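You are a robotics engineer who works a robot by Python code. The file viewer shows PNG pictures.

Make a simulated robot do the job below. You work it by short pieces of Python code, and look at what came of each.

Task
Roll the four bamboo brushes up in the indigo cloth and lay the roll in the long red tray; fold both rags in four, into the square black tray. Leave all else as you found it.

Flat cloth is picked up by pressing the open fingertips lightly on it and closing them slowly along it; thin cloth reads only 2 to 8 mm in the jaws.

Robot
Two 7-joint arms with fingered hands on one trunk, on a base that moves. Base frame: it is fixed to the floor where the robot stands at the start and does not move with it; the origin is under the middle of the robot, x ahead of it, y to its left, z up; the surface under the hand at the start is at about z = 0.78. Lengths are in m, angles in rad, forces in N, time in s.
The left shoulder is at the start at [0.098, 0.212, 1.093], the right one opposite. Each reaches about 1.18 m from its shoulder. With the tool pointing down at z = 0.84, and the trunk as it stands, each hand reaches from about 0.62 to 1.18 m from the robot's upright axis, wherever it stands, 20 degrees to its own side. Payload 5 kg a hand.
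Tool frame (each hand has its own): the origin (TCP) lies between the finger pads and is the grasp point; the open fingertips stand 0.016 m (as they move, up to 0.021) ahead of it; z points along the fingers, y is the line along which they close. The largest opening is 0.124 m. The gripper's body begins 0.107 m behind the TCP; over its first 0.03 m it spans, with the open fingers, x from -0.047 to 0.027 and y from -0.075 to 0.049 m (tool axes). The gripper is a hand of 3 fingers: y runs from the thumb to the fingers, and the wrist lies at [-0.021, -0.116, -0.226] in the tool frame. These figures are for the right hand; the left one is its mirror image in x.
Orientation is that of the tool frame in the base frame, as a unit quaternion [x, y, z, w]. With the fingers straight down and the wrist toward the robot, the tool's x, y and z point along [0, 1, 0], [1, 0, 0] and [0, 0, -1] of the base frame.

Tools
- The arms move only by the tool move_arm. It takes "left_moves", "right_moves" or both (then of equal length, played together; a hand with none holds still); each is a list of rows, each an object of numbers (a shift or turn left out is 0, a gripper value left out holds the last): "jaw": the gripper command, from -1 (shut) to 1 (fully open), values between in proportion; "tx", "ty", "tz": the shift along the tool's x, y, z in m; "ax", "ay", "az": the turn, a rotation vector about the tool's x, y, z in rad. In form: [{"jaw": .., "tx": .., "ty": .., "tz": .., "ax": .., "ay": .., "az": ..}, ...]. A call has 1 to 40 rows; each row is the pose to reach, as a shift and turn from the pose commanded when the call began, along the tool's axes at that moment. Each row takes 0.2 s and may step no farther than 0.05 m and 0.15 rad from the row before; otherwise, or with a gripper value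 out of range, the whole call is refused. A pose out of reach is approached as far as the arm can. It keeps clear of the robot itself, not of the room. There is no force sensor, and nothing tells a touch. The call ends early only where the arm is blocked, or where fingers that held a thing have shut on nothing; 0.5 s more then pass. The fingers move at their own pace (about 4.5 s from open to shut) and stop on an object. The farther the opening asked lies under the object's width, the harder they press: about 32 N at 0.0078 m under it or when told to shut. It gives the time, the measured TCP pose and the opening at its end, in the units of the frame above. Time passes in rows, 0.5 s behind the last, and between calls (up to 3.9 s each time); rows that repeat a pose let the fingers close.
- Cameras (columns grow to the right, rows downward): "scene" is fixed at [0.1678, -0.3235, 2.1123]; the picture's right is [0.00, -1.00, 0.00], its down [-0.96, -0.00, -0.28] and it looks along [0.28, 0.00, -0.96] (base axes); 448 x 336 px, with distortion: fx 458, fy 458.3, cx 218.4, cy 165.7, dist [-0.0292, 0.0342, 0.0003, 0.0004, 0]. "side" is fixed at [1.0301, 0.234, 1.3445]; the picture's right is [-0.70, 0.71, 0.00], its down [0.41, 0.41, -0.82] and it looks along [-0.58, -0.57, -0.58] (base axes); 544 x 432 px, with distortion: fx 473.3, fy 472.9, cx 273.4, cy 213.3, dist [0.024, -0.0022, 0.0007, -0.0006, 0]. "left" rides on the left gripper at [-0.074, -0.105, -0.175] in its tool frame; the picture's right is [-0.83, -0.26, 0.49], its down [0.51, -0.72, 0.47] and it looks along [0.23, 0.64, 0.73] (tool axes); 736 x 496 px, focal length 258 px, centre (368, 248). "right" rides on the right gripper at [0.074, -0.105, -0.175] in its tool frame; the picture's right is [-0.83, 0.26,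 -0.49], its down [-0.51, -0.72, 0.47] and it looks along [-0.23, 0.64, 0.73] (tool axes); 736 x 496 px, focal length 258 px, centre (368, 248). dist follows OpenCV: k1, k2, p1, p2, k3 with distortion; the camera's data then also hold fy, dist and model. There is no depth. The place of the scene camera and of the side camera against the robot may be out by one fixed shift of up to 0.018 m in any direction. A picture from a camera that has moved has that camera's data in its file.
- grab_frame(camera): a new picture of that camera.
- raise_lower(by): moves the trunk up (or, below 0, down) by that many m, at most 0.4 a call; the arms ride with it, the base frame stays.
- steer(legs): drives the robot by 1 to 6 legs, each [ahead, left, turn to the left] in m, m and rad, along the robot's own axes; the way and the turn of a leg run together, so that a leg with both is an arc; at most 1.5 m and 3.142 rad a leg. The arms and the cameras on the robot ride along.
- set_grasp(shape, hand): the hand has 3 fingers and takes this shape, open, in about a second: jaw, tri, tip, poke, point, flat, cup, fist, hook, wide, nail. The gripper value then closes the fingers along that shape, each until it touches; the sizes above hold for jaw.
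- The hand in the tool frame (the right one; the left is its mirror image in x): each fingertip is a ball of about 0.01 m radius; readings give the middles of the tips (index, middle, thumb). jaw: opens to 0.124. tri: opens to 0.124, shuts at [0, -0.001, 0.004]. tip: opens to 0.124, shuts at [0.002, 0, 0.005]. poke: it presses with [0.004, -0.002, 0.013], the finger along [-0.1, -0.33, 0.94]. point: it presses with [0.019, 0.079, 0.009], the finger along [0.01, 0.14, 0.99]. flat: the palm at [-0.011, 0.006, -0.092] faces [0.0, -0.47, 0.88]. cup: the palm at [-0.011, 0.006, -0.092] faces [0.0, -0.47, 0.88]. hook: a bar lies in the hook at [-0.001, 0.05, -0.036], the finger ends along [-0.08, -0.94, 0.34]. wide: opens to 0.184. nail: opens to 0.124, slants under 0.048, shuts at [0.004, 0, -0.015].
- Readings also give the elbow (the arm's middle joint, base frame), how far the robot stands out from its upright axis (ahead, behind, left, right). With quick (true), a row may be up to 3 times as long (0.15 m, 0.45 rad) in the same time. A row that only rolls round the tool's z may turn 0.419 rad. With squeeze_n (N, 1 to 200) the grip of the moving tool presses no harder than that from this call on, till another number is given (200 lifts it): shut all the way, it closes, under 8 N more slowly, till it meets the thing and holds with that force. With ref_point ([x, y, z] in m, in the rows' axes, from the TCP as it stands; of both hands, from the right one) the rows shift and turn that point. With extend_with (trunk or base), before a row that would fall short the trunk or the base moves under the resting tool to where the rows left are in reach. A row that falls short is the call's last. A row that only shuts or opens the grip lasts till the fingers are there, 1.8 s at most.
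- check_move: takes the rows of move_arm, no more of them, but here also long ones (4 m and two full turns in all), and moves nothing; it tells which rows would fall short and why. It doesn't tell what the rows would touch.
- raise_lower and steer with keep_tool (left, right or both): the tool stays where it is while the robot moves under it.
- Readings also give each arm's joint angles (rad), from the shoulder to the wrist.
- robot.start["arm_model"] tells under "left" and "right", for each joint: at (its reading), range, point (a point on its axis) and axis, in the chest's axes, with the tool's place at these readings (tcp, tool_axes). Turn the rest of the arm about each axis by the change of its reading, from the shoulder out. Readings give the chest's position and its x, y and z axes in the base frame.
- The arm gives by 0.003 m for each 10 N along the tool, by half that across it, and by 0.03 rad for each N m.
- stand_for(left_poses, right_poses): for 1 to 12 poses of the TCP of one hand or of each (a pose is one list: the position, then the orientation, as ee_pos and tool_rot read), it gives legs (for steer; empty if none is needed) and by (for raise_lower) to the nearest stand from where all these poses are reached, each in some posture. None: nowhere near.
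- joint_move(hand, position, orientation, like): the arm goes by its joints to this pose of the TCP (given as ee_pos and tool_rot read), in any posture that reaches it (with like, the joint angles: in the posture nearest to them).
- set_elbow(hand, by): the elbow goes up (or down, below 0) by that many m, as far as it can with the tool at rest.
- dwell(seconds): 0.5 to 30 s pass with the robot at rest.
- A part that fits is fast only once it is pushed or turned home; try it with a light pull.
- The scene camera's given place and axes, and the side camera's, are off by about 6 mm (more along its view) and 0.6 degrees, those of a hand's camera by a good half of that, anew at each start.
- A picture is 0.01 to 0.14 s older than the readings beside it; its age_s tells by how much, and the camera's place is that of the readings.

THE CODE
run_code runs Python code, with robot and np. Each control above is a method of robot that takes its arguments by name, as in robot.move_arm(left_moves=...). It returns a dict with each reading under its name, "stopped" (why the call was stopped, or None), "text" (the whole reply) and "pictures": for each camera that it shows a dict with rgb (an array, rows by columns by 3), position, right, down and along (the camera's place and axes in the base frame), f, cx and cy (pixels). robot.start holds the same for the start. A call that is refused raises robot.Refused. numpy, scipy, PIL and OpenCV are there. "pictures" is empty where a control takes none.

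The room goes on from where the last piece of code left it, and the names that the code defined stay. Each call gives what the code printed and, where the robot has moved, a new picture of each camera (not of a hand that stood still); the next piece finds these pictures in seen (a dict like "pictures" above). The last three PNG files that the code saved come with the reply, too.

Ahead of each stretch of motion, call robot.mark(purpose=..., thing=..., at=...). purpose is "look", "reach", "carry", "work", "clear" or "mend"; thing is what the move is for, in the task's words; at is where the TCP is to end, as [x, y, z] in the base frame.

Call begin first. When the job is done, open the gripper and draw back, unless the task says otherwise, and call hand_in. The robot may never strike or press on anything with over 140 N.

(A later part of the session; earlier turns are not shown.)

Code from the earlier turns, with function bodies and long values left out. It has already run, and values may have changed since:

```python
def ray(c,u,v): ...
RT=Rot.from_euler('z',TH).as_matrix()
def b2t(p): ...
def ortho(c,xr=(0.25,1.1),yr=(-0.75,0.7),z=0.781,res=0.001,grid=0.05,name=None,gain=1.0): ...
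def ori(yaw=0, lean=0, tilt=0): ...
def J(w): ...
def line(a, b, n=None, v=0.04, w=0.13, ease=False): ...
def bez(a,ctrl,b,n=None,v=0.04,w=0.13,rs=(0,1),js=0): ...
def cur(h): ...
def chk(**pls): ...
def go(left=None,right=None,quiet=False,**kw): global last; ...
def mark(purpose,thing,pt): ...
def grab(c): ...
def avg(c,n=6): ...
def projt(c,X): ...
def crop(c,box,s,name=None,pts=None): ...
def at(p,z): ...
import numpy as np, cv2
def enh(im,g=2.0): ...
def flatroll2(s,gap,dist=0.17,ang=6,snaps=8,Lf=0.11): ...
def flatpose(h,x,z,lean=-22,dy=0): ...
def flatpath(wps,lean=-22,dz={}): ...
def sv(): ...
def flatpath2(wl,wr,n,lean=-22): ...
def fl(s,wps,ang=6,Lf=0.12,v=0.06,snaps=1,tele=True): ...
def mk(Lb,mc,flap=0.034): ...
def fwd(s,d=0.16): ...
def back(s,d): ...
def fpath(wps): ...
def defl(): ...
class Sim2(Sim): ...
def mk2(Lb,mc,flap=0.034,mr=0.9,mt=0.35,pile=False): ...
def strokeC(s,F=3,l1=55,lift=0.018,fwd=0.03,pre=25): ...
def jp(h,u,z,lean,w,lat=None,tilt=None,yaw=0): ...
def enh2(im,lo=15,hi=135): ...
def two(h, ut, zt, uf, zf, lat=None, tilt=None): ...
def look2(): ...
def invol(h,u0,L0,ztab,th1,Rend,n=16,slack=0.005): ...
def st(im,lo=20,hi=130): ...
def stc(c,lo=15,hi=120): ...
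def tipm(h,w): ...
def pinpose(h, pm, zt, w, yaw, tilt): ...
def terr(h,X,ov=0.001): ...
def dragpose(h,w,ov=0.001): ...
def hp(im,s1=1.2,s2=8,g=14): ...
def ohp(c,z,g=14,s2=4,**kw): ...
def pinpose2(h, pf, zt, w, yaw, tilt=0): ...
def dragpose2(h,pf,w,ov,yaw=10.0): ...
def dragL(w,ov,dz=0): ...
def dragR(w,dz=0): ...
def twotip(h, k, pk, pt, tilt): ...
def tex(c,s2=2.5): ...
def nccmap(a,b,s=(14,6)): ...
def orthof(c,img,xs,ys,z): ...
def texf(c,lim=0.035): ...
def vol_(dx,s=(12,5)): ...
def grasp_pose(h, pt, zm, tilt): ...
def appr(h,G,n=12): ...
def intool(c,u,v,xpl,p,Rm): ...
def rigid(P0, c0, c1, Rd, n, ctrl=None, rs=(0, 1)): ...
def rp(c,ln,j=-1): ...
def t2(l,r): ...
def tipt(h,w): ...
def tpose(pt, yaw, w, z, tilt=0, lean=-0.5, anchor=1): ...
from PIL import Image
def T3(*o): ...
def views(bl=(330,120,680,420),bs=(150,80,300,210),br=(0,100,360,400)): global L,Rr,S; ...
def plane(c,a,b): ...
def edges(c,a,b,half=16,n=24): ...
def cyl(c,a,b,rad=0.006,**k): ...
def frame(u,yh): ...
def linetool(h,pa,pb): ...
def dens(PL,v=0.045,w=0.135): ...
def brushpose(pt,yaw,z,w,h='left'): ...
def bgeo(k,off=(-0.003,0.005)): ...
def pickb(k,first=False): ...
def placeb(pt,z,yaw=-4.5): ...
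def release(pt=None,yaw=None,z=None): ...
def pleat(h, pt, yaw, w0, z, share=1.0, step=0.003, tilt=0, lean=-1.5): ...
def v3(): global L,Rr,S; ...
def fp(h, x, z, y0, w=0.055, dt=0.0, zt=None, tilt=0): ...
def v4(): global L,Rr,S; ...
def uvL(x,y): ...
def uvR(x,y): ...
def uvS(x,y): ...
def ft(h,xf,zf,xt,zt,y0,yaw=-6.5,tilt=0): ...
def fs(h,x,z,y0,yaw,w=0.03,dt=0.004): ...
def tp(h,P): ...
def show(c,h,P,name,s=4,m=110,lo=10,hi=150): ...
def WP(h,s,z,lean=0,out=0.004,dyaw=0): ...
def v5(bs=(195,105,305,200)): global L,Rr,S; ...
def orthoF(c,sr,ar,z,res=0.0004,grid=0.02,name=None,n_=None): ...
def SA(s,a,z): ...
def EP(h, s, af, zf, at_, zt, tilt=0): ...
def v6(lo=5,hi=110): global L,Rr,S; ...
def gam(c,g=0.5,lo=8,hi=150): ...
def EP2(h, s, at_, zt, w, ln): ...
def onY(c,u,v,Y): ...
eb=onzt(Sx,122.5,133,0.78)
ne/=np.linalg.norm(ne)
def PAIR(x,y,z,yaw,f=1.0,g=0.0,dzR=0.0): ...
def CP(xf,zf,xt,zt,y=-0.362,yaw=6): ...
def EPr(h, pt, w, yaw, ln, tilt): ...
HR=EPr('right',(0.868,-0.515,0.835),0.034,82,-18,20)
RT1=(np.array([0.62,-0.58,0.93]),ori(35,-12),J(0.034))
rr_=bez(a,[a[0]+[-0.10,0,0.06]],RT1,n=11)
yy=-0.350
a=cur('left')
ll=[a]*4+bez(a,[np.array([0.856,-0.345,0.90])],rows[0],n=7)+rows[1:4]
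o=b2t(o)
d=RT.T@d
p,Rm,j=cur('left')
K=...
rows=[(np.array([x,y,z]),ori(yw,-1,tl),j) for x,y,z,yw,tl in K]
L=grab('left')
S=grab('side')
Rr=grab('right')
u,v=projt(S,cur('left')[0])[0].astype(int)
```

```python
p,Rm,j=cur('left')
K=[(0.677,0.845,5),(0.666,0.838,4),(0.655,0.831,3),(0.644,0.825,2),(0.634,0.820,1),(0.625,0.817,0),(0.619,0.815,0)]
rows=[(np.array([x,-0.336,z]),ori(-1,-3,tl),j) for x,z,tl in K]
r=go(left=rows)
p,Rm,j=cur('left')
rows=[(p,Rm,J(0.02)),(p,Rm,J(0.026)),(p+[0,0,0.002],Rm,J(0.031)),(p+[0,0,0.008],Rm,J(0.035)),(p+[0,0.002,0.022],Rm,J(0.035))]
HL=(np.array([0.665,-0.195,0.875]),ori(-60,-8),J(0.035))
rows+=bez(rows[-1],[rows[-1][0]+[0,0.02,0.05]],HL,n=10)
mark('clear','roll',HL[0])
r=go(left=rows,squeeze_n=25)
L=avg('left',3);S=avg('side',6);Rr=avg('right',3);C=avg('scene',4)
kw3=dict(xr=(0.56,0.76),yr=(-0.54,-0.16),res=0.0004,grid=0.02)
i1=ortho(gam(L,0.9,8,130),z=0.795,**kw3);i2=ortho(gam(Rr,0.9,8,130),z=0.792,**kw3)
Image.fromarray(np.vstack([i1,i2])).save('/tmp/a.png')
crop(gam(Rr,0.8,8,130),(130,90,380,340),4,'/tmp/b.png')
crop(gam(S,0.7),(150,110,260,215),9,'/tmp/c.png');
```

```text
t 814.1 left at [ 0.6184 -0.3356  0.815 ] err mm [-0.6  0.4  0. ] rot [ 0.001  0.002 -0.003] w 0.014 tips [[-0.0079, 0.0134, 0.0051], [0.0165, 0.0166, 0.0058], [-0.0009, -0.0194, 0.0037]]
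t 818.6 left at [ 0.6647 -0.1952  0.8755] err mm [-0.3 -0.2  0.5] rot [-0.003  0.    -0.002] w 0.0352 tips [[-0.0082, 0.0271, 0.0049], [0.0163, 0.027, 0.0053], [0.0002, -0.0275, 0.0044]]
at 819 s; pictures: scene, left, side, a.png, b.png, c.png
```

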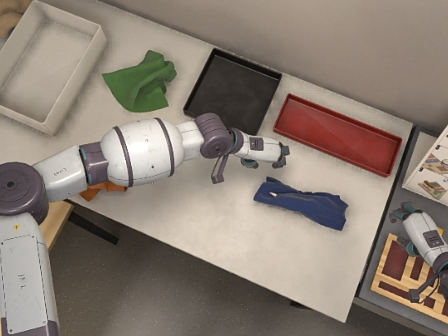

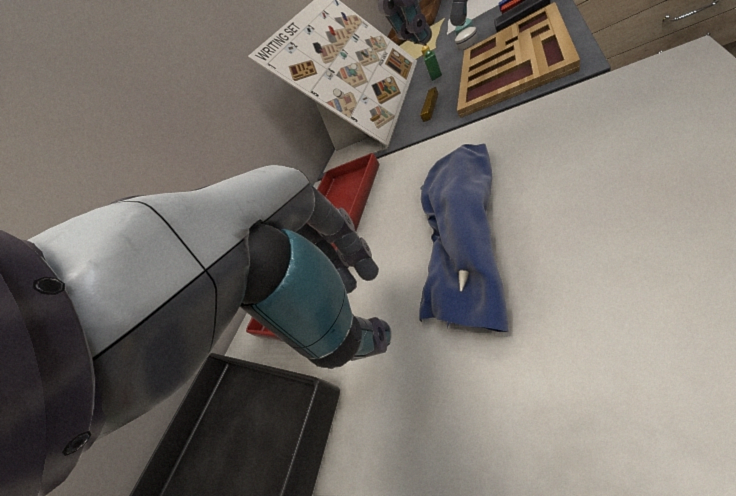

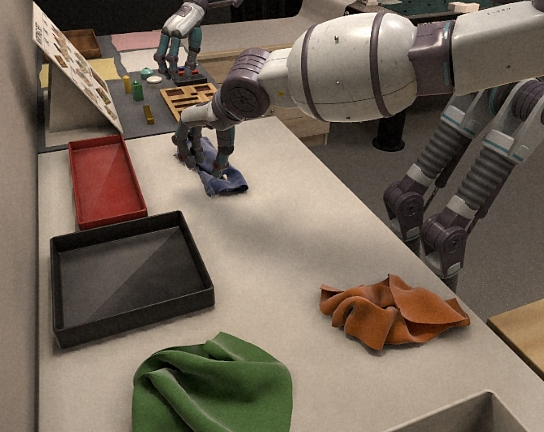

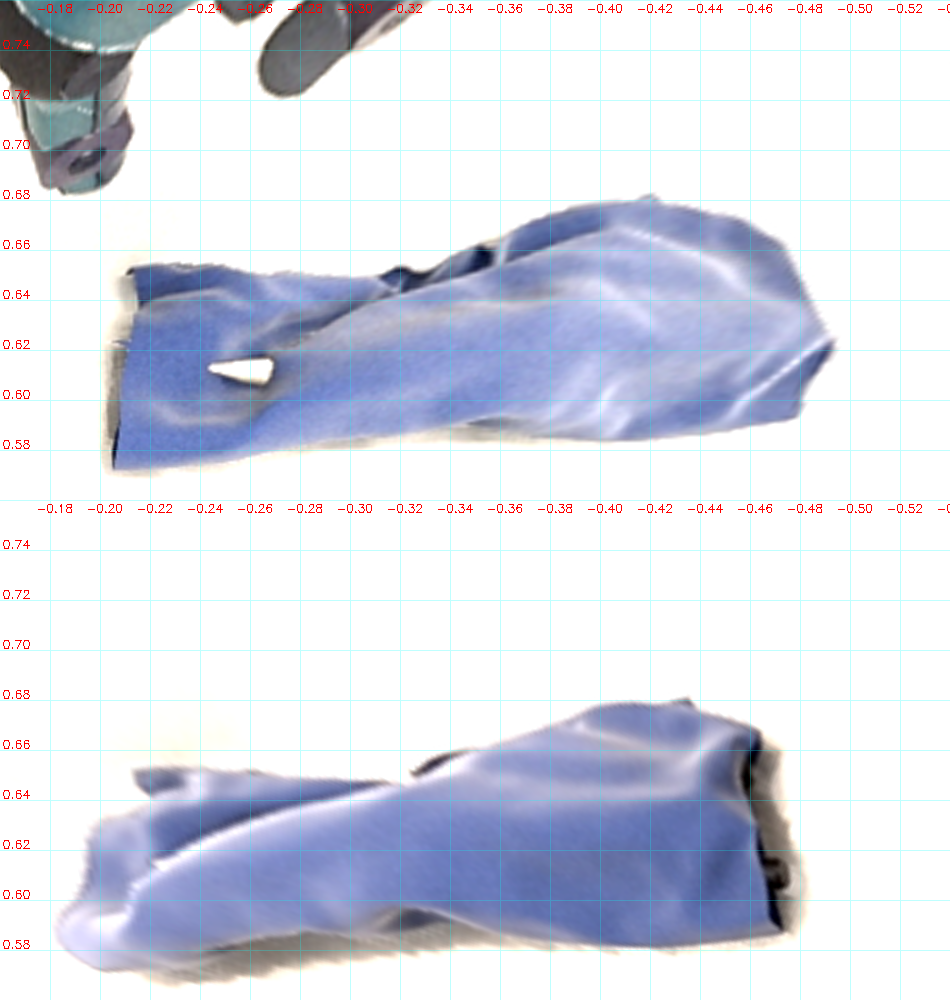

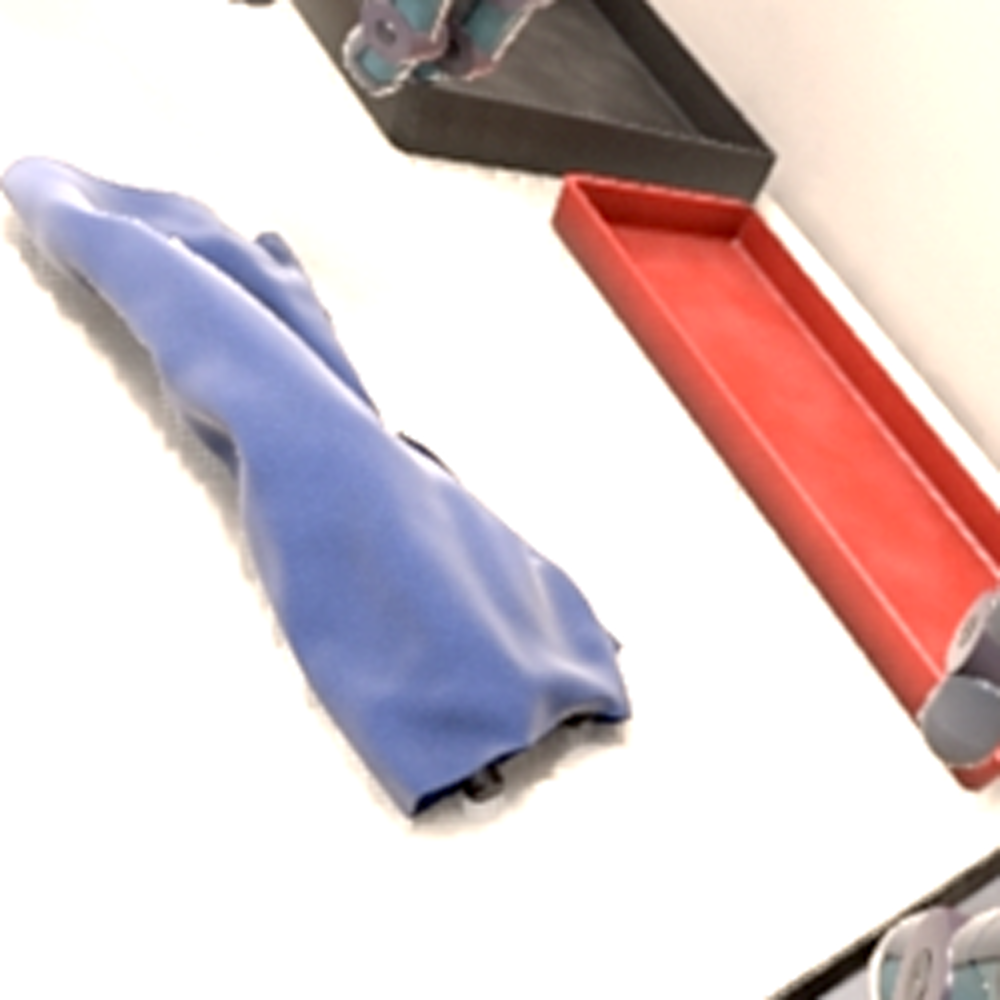

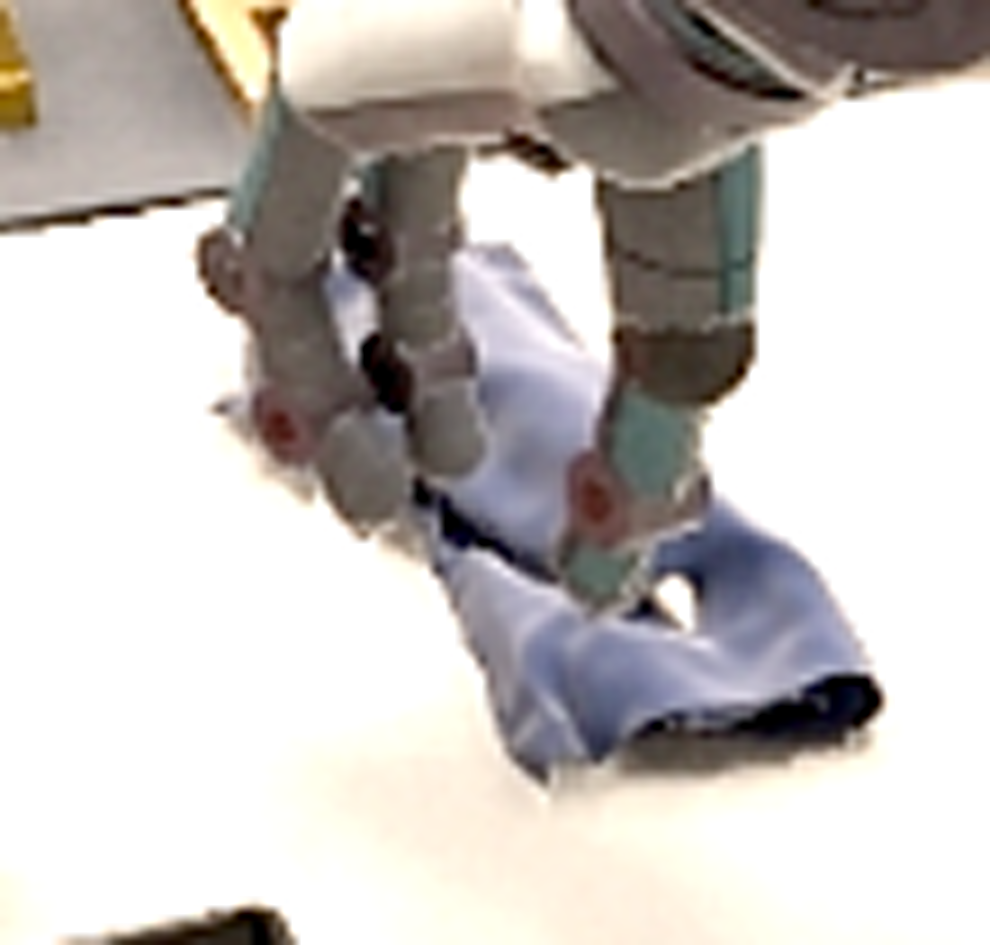

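```python
L=avg('left',6);Rr=avg('right',6)
crop(gam(L,0.9,10,120),(400,220,530,350),8,'/tmp/a.png');crop(gam(L,0.9,10,120),(400,130,510,250),8,'/tmp/b.png');crop(gam(Rr,0.7,6,110),(215,215,305,305),11,'/tmp/c.png')
for c in(L,Rr): print(b2t(c['position']).round(3))
print(T3((L,420,320),(S,150+545/9,110+785/9)),T3((L,509,333),(S,150+880/9,110+700/9)),T3((L,462,291),(S,150+690/9,110+628/9)))
```

```text
[ 0.537 -0.12   1.032]
[ 0.464 -0.599  1.078]
(array([ 0.6582, -0.2167,  0.7822]), [0.0001, 0.0001]) (array([ 0.5739, -0.2063,  0.7919]), [0.0026, 0.0026]) (array([ 0.6114, -0.242 ,  0.8004]), [0.0018, 0.0018])
at 819 s; pictures: a.png, b.png, c.png
```

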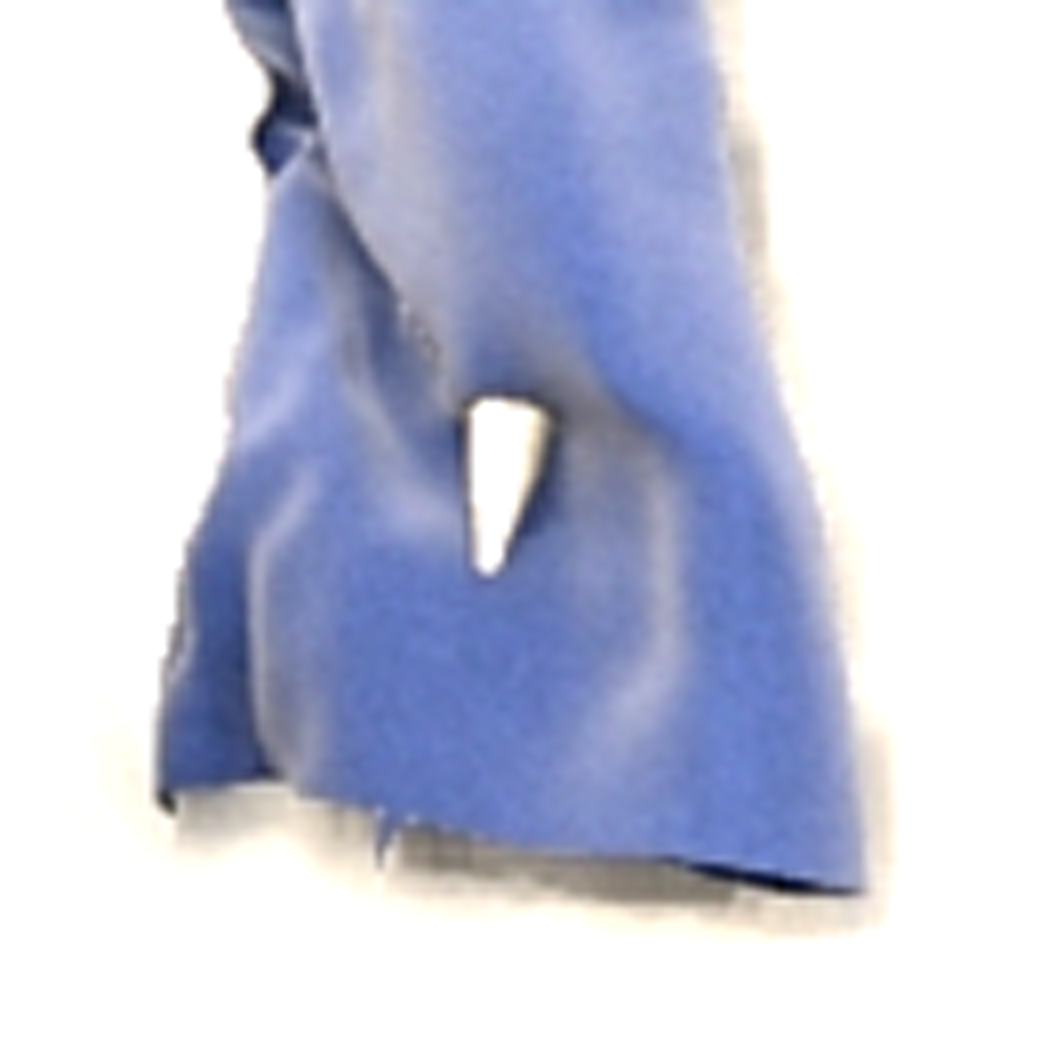

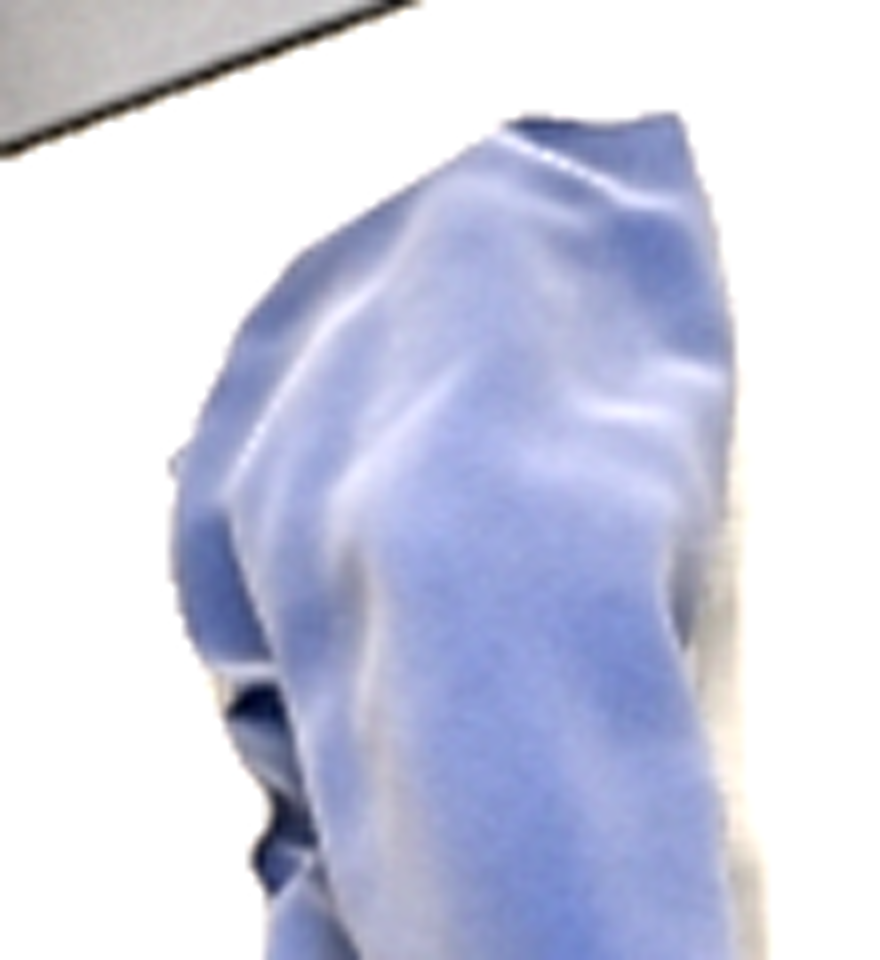

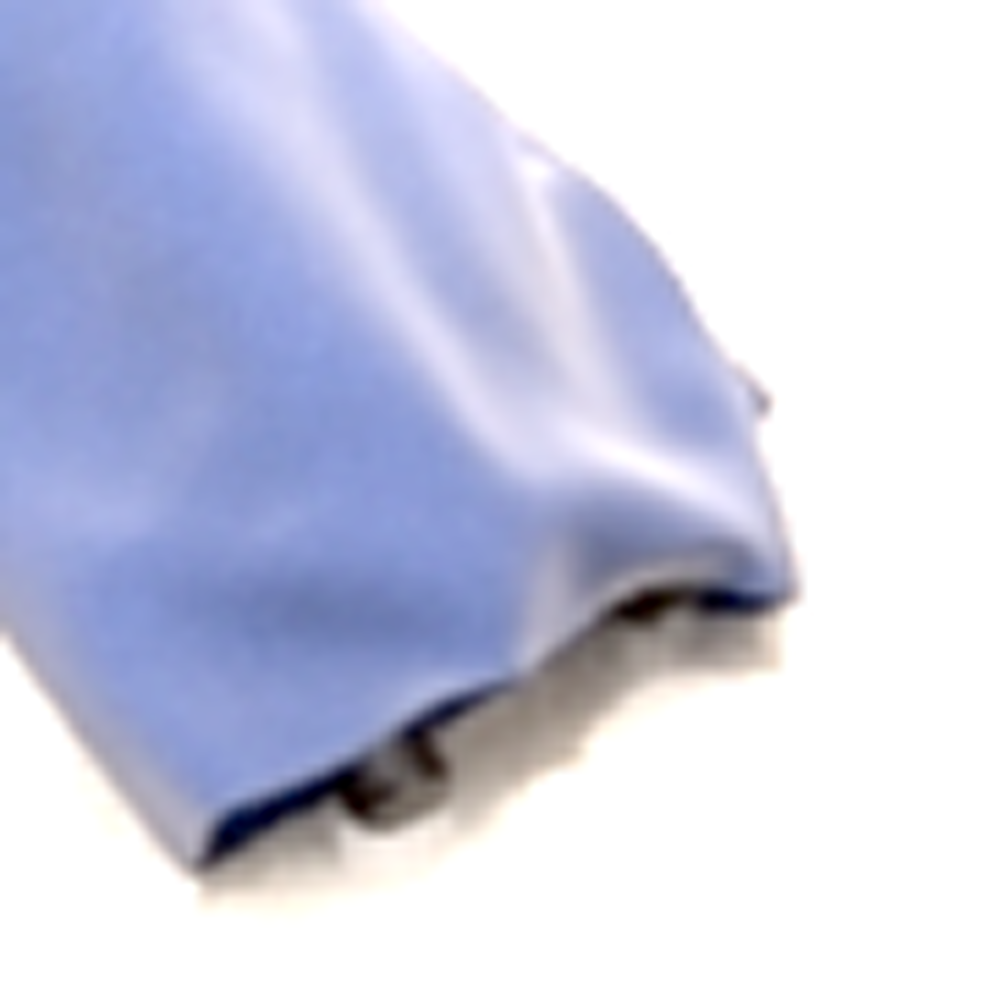

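```python
def edgepinch(h,pf,yaw,w0,zt,zt1=None,step=0.0035,tilt=0,dpf=(0,0,0)):
    pf=np.array(pf,float);n=int(np.ceil(w0/step));zt1=max(zt,pf[2]+dpf[2]-0.006) if zt1 is None else zt1;rows=[]
    for i in range(n+1):
        f=i/n;w=w0*(1-f);g=np.clip((f-0.45)/0.55,0,1)
        P,_=pinpose2(h,pf+np.array(dpf)*f,zt+(zt1-zt)*g,w,yaw,tilt);rows.append((P[0],P[1],P[2] if i<n else -1))
    return rows[0],rows[1:]
dl,cl=edgepinch('left',(0.650,-0.251,0.7985),-92,0.033,0.7935)
dr,cr=edgepinch('right',(0.657,-0.426,0.811),88,0.040,0.7905,dpf=(0,-0.006,-0.003))
PL={}
for h,d in(('left',dl),('right',dr)):
    a=cur(h);up=(d[0]+[0,0,0.03],d[1],d[2])
    PL[h]=bez(a,[at(up[0],max(a[0][2],0.88))],up,n=10,rs=(0,0.9))
chk(**{h:PL[h]+[d] for h,d in(('left',dl),('right',dr))})
mark('mend','indigo cloth',dl[0])
r=go(**PL)
L=avg('left',3);Rr=avg('right',3)
def show2(c,h,P,name,s=5,m=90,g=0.8,hi=120):
    pts=tp(h,P);u,v=projt(c,pts).mean(0).astype(int)
    x0=max(0,u-m-15);y0=max(0,v-m)
    crop(gam(c,g,8,hi),(x0,y0,min(736,x0+2*m+30),min(496,y0+2*m)),s,name,pts-[0,0,0.009])
show2(L,'left',dl,'/tmp/a.png');show2(Rr,'right',dr,'/tmp/b.png')
```

```text
CHECK every row is in reach
left fingertips at the last pose, as now bent (base frame): [[0.483, -0.486, 0.799], [0.505, -0.496, 0.799], [0.514, -0.44, 0.793]]
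right fingertips at the last pose, as now bent (base frame): [[0.418, -0.651, 0.81], [0.44, -0.661, 0.81], [0.404, -0.702, 0.792]]
t 821.0 left at [ 0.6468 -0.2246  0.8309] err mm [-0.5 -0.3  0.4] rot [-0.001  0.003  0.002] w 0.0345 tips [[-0.0076, 0.0258, 0.005], [0.016, 0.0261, 0.0048], [-0.0001, -0.0266, 0.0031]]
t 821.0 right at [ 0.6517 -0.4554  0.8345] err mm [-0.6  0.  -0.6] rot [ 0.003 -0.    -0.004] w 0.0385 tips [[0.0094, 0.0312, 0.0047], [-0.0156, 0.0298, 0.0052], [0.0002, -0.0297, 0.0031]]
at 821 s; pictures: scene, right, left, side, a.png, b.png
```

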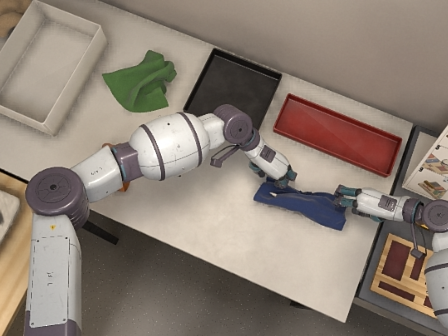

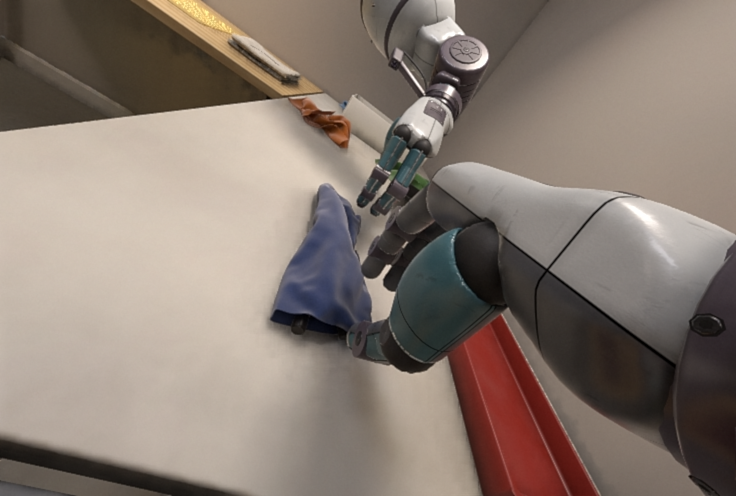

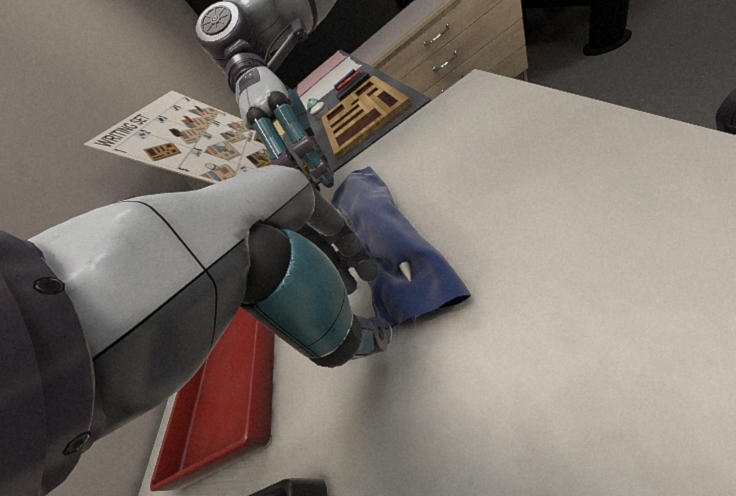

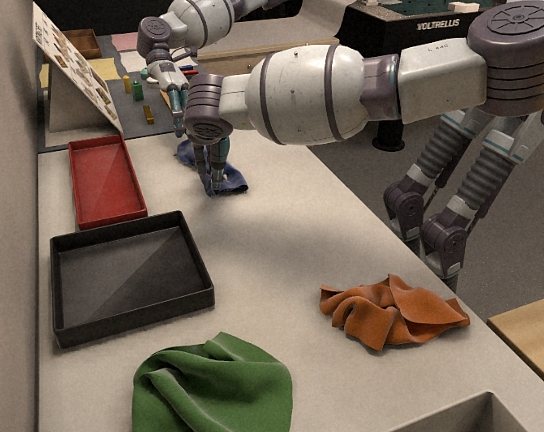

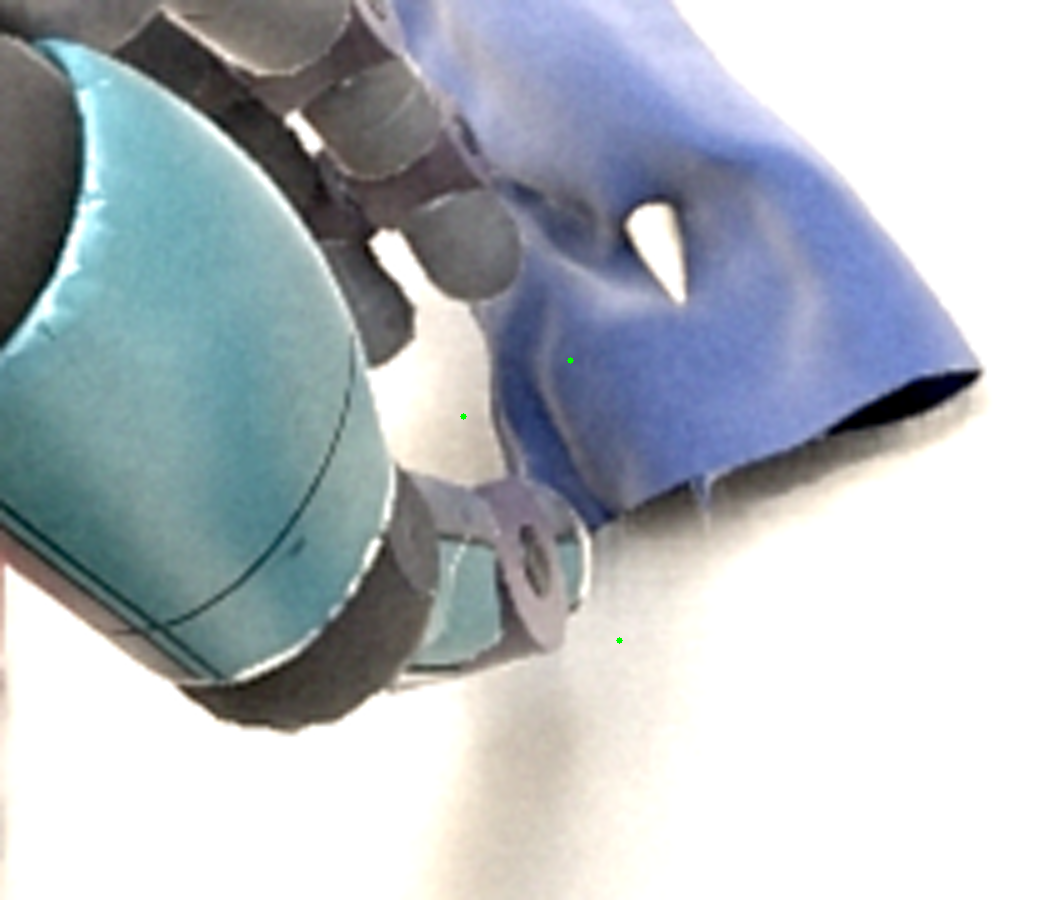

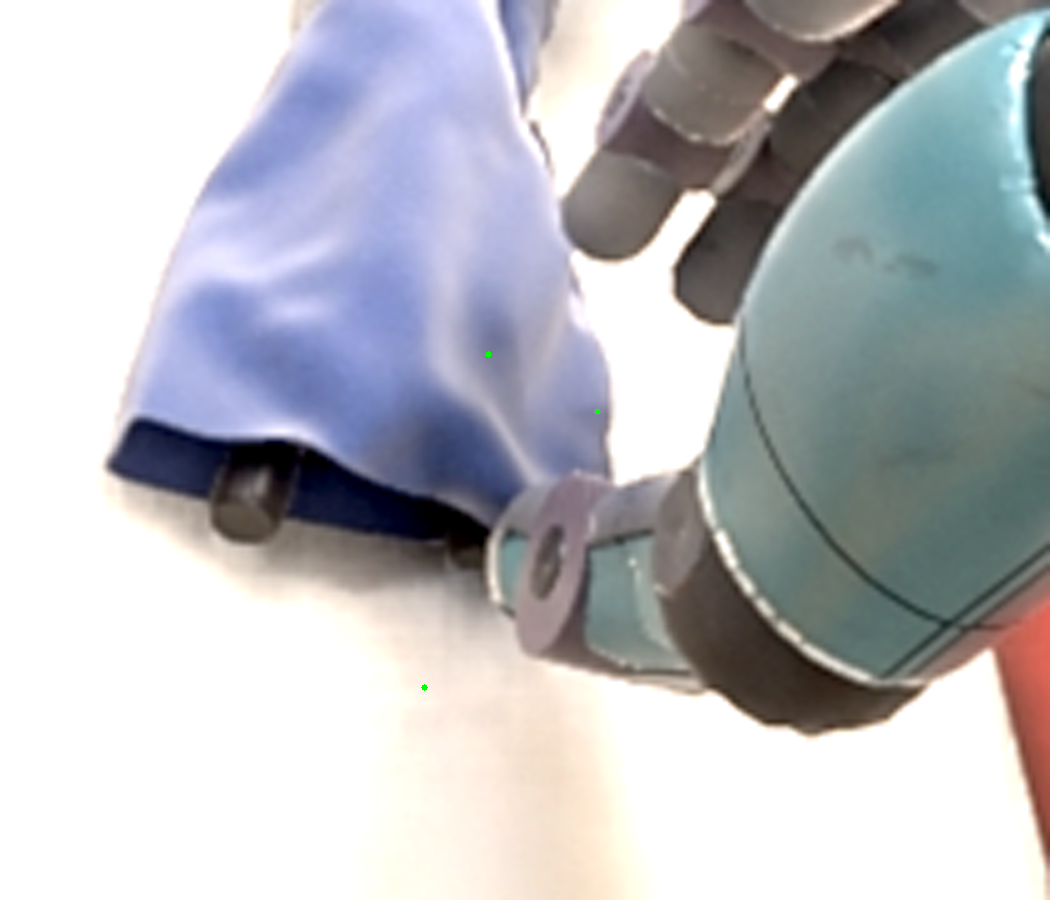

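```python
dl,cl=edgepinch('left',(0.647,-0.251,0.7985),-92,0.033,0.7935)
dr,cr=edgepinch('right',(0.659,-0.426,0.811),88,0.040,0.792,zt1=0.803,dpf=(0,-0.004,-0.002))
PL={'left':line(cur('left'),dl,n=4,ease=True)+[dl]*2+cl+[cl[-1]]*2,'right':line(cur('right'),dr,n=4,ease=True)+cr+[cr[-1]]*2}
r=go(**PL,squeeze_n=25)
G0={h:cur(h) for h in PL}
PL={'left':line(cur('left'),(G0['left'][0]+[-0.018,0.004,0.042],ori(-92,-10),-1),n=7,ease=True),'right':line(cur('right'),(G0['right'][0]+[-0.018,-0.010,0.040],ori(88,-12),-1),n=7,ease=True)}
r=go(**PL)
L=avg('left',2);Rr=avg('right',2);S=avg('side',2)
crop(gam(L,0.7,8,120),(300,150,520,400),4,'/tmp/a.png');crop(gam(Rr,0.7,8,120),(220,150,440,400),4,'/tmp/b.png');crop(gam(S,0.7),(160,110,270,215),9,'/tmp/c.png');
```

```text
t 825.1 left at [ 0.6435 -0.2395  0.8006] err mm [-0.2  0.7  0.1] rot [-0.    -0.003 -0.   ] w 0.0023 tips [[-0.0107, 0.0094, 0.0042], [0.016, 0.0059, 0.0022], [0.0, -0.0027, 0.0013]]
t 825.1 right at [ 0.6554 -0.441   0.8102] err mm [ 0.4 -0.3 -0.2] rot [-0.003 -0.003 -0.003] w 0.0073 tips [[0.0084, 0.0106, 0.0038], [-0.0149, 0.0098, 0.0037], [0.0, -0.0076, 0.0022]]
t 827.2 left at [ 0.6252 -0.2357  0.8425] err mm [-0.6  0.4  0. ] rot [-0.004  0.001  0.002] w 0.0023 tips [[-0.0092, 0.0109, 0.0042], [0.0169, 0.0075, 0.0043], [0.0006, -0.0062, 0.0022]]
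t 827.2 right at [ 0.6369 -0.4506  0.8503] err mm [-0.1  0.2 -0.1] rot [ 0.  0. -0.] w 0.0073 tips [[0.0084, 0.0106, 0.0038], [-0.0149, 0.0098, 0.0037], [0.0, -0.0076, 0.0022]]
at 827 s; pictures: scene, right, left, side, a.png, b.png, c.png
```

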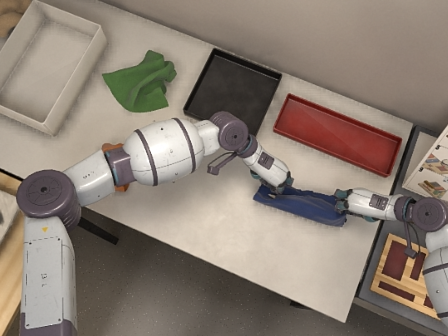

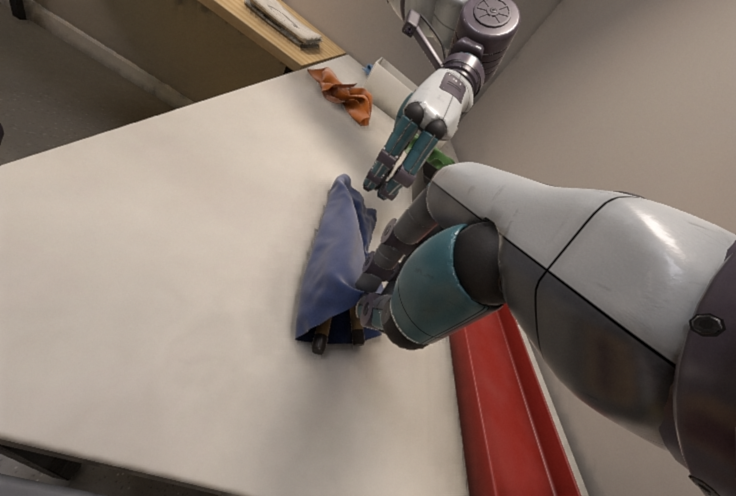

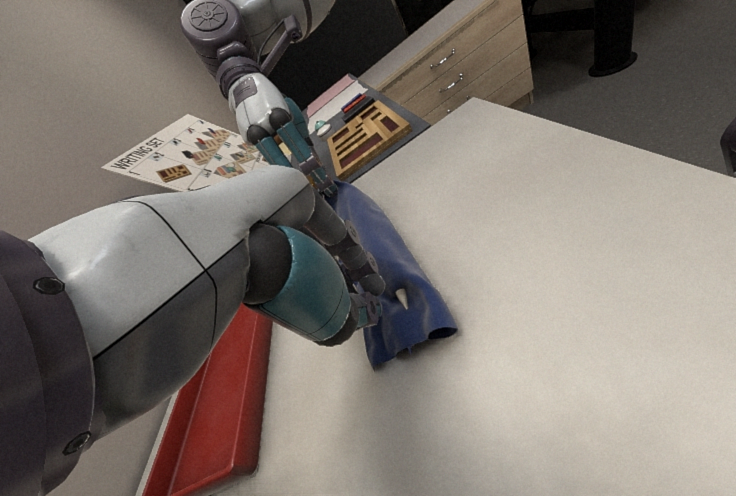

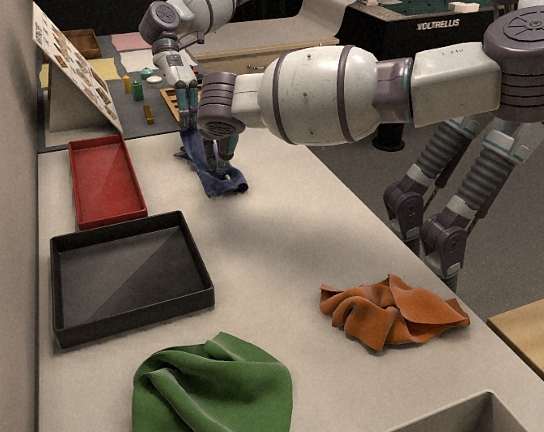

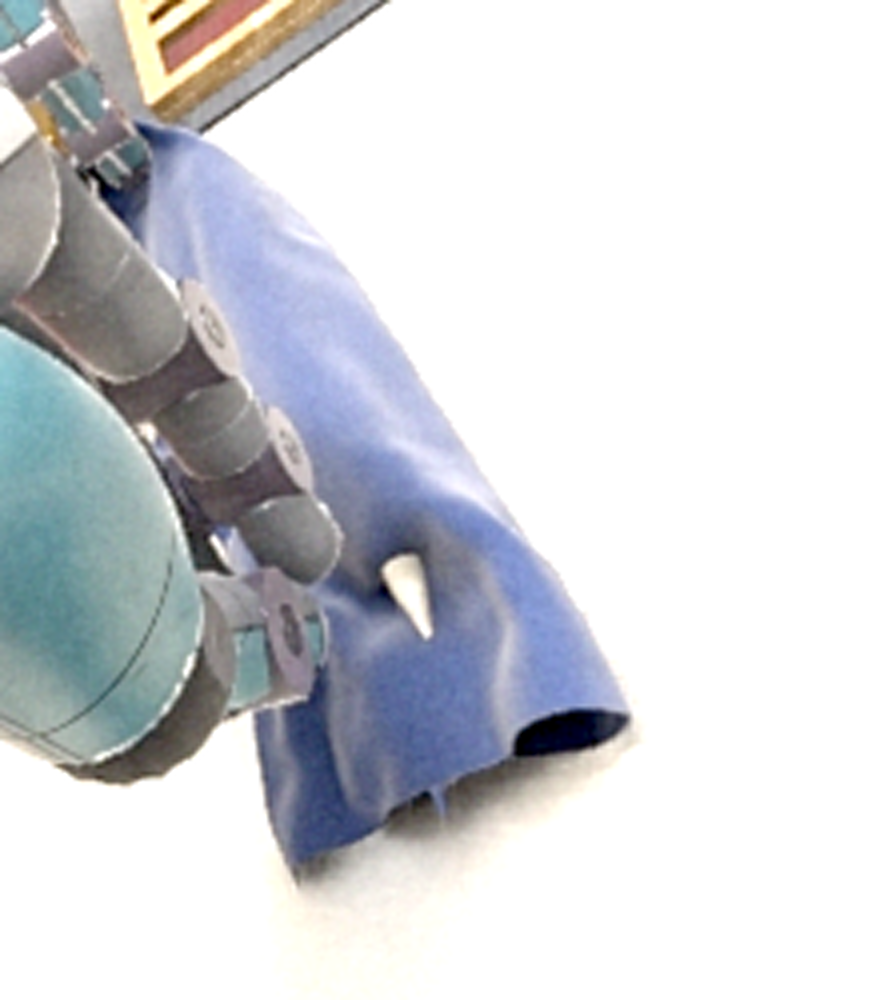

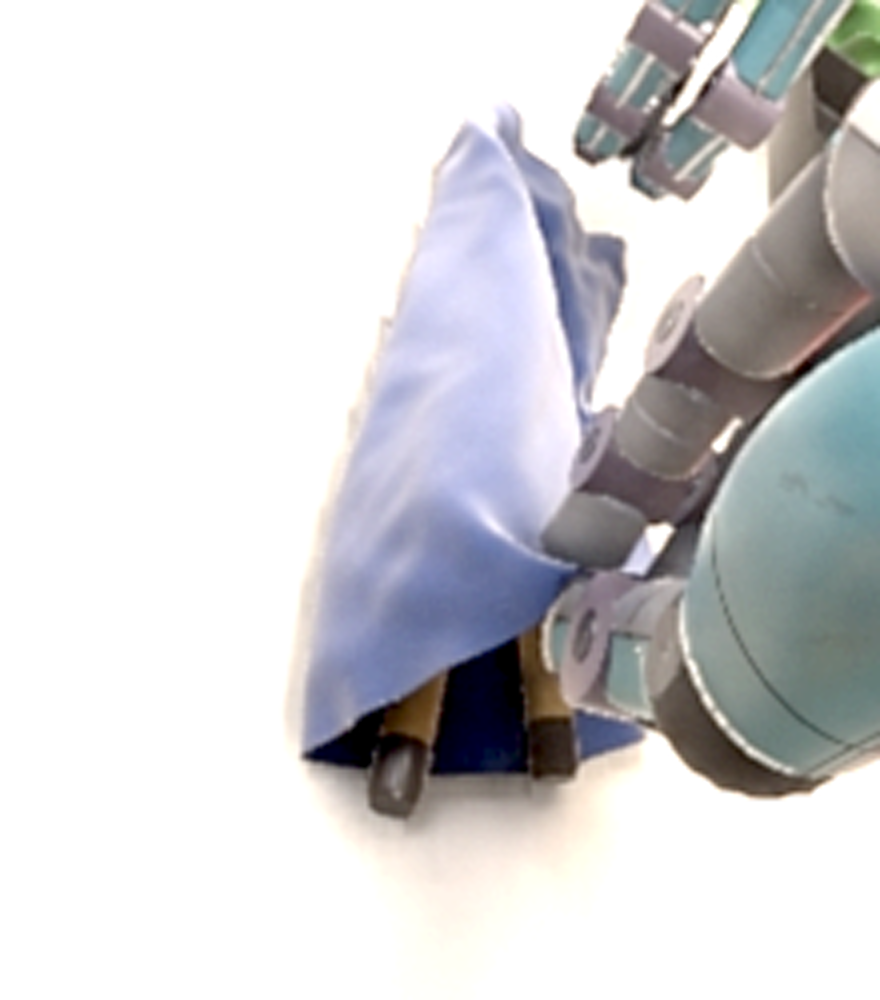

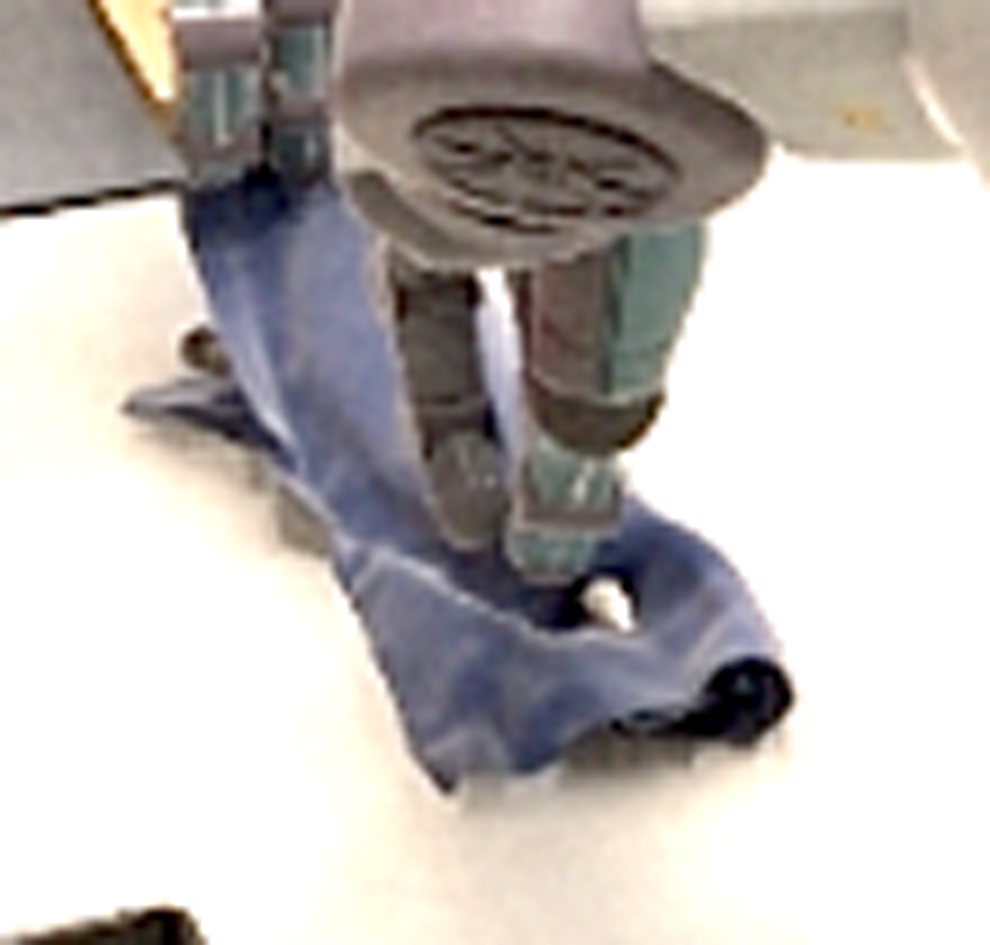

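```python
ortho(gam(L,0.9,8,130),(0.56,0.70),(-0.33,-0.17),z=0.786,res=0.0002,grid=0.01,name='/tmp/a.png')
dl,cl=pleat('left',(0.643,-0.247),-97,0.034,0.7962,share=0.3)
up=(dl[0]+[0,0,0.022],dl[1],dl[2])
r=go(left=line(cur('left'),up,n=7,ease=True))
L=avg('left',3)
show2(L,'left',dl,'/tmp/b.png')
ortho(gam(L,0.9,8,130),(0.56,0.70),(-0.33,-0.17),z=0.786,res=0.0002,grid=0.01,name='/tmp/c.png');
```

```text
t 829.0 left at [ 0.6425 -0.2471  0.8188] err mm [-0.5 -0.1  0.6] rot [0.001 0.001 0.001] w 0.0335 tips [[-0.0079, 0.0272, 0.0054], [0.0165, 0.0268, 0.0053], [0.0, -0.0274, 0.0023]]
at 830 s; pictures: scene, left, side, a.png, b.png, c.png
```

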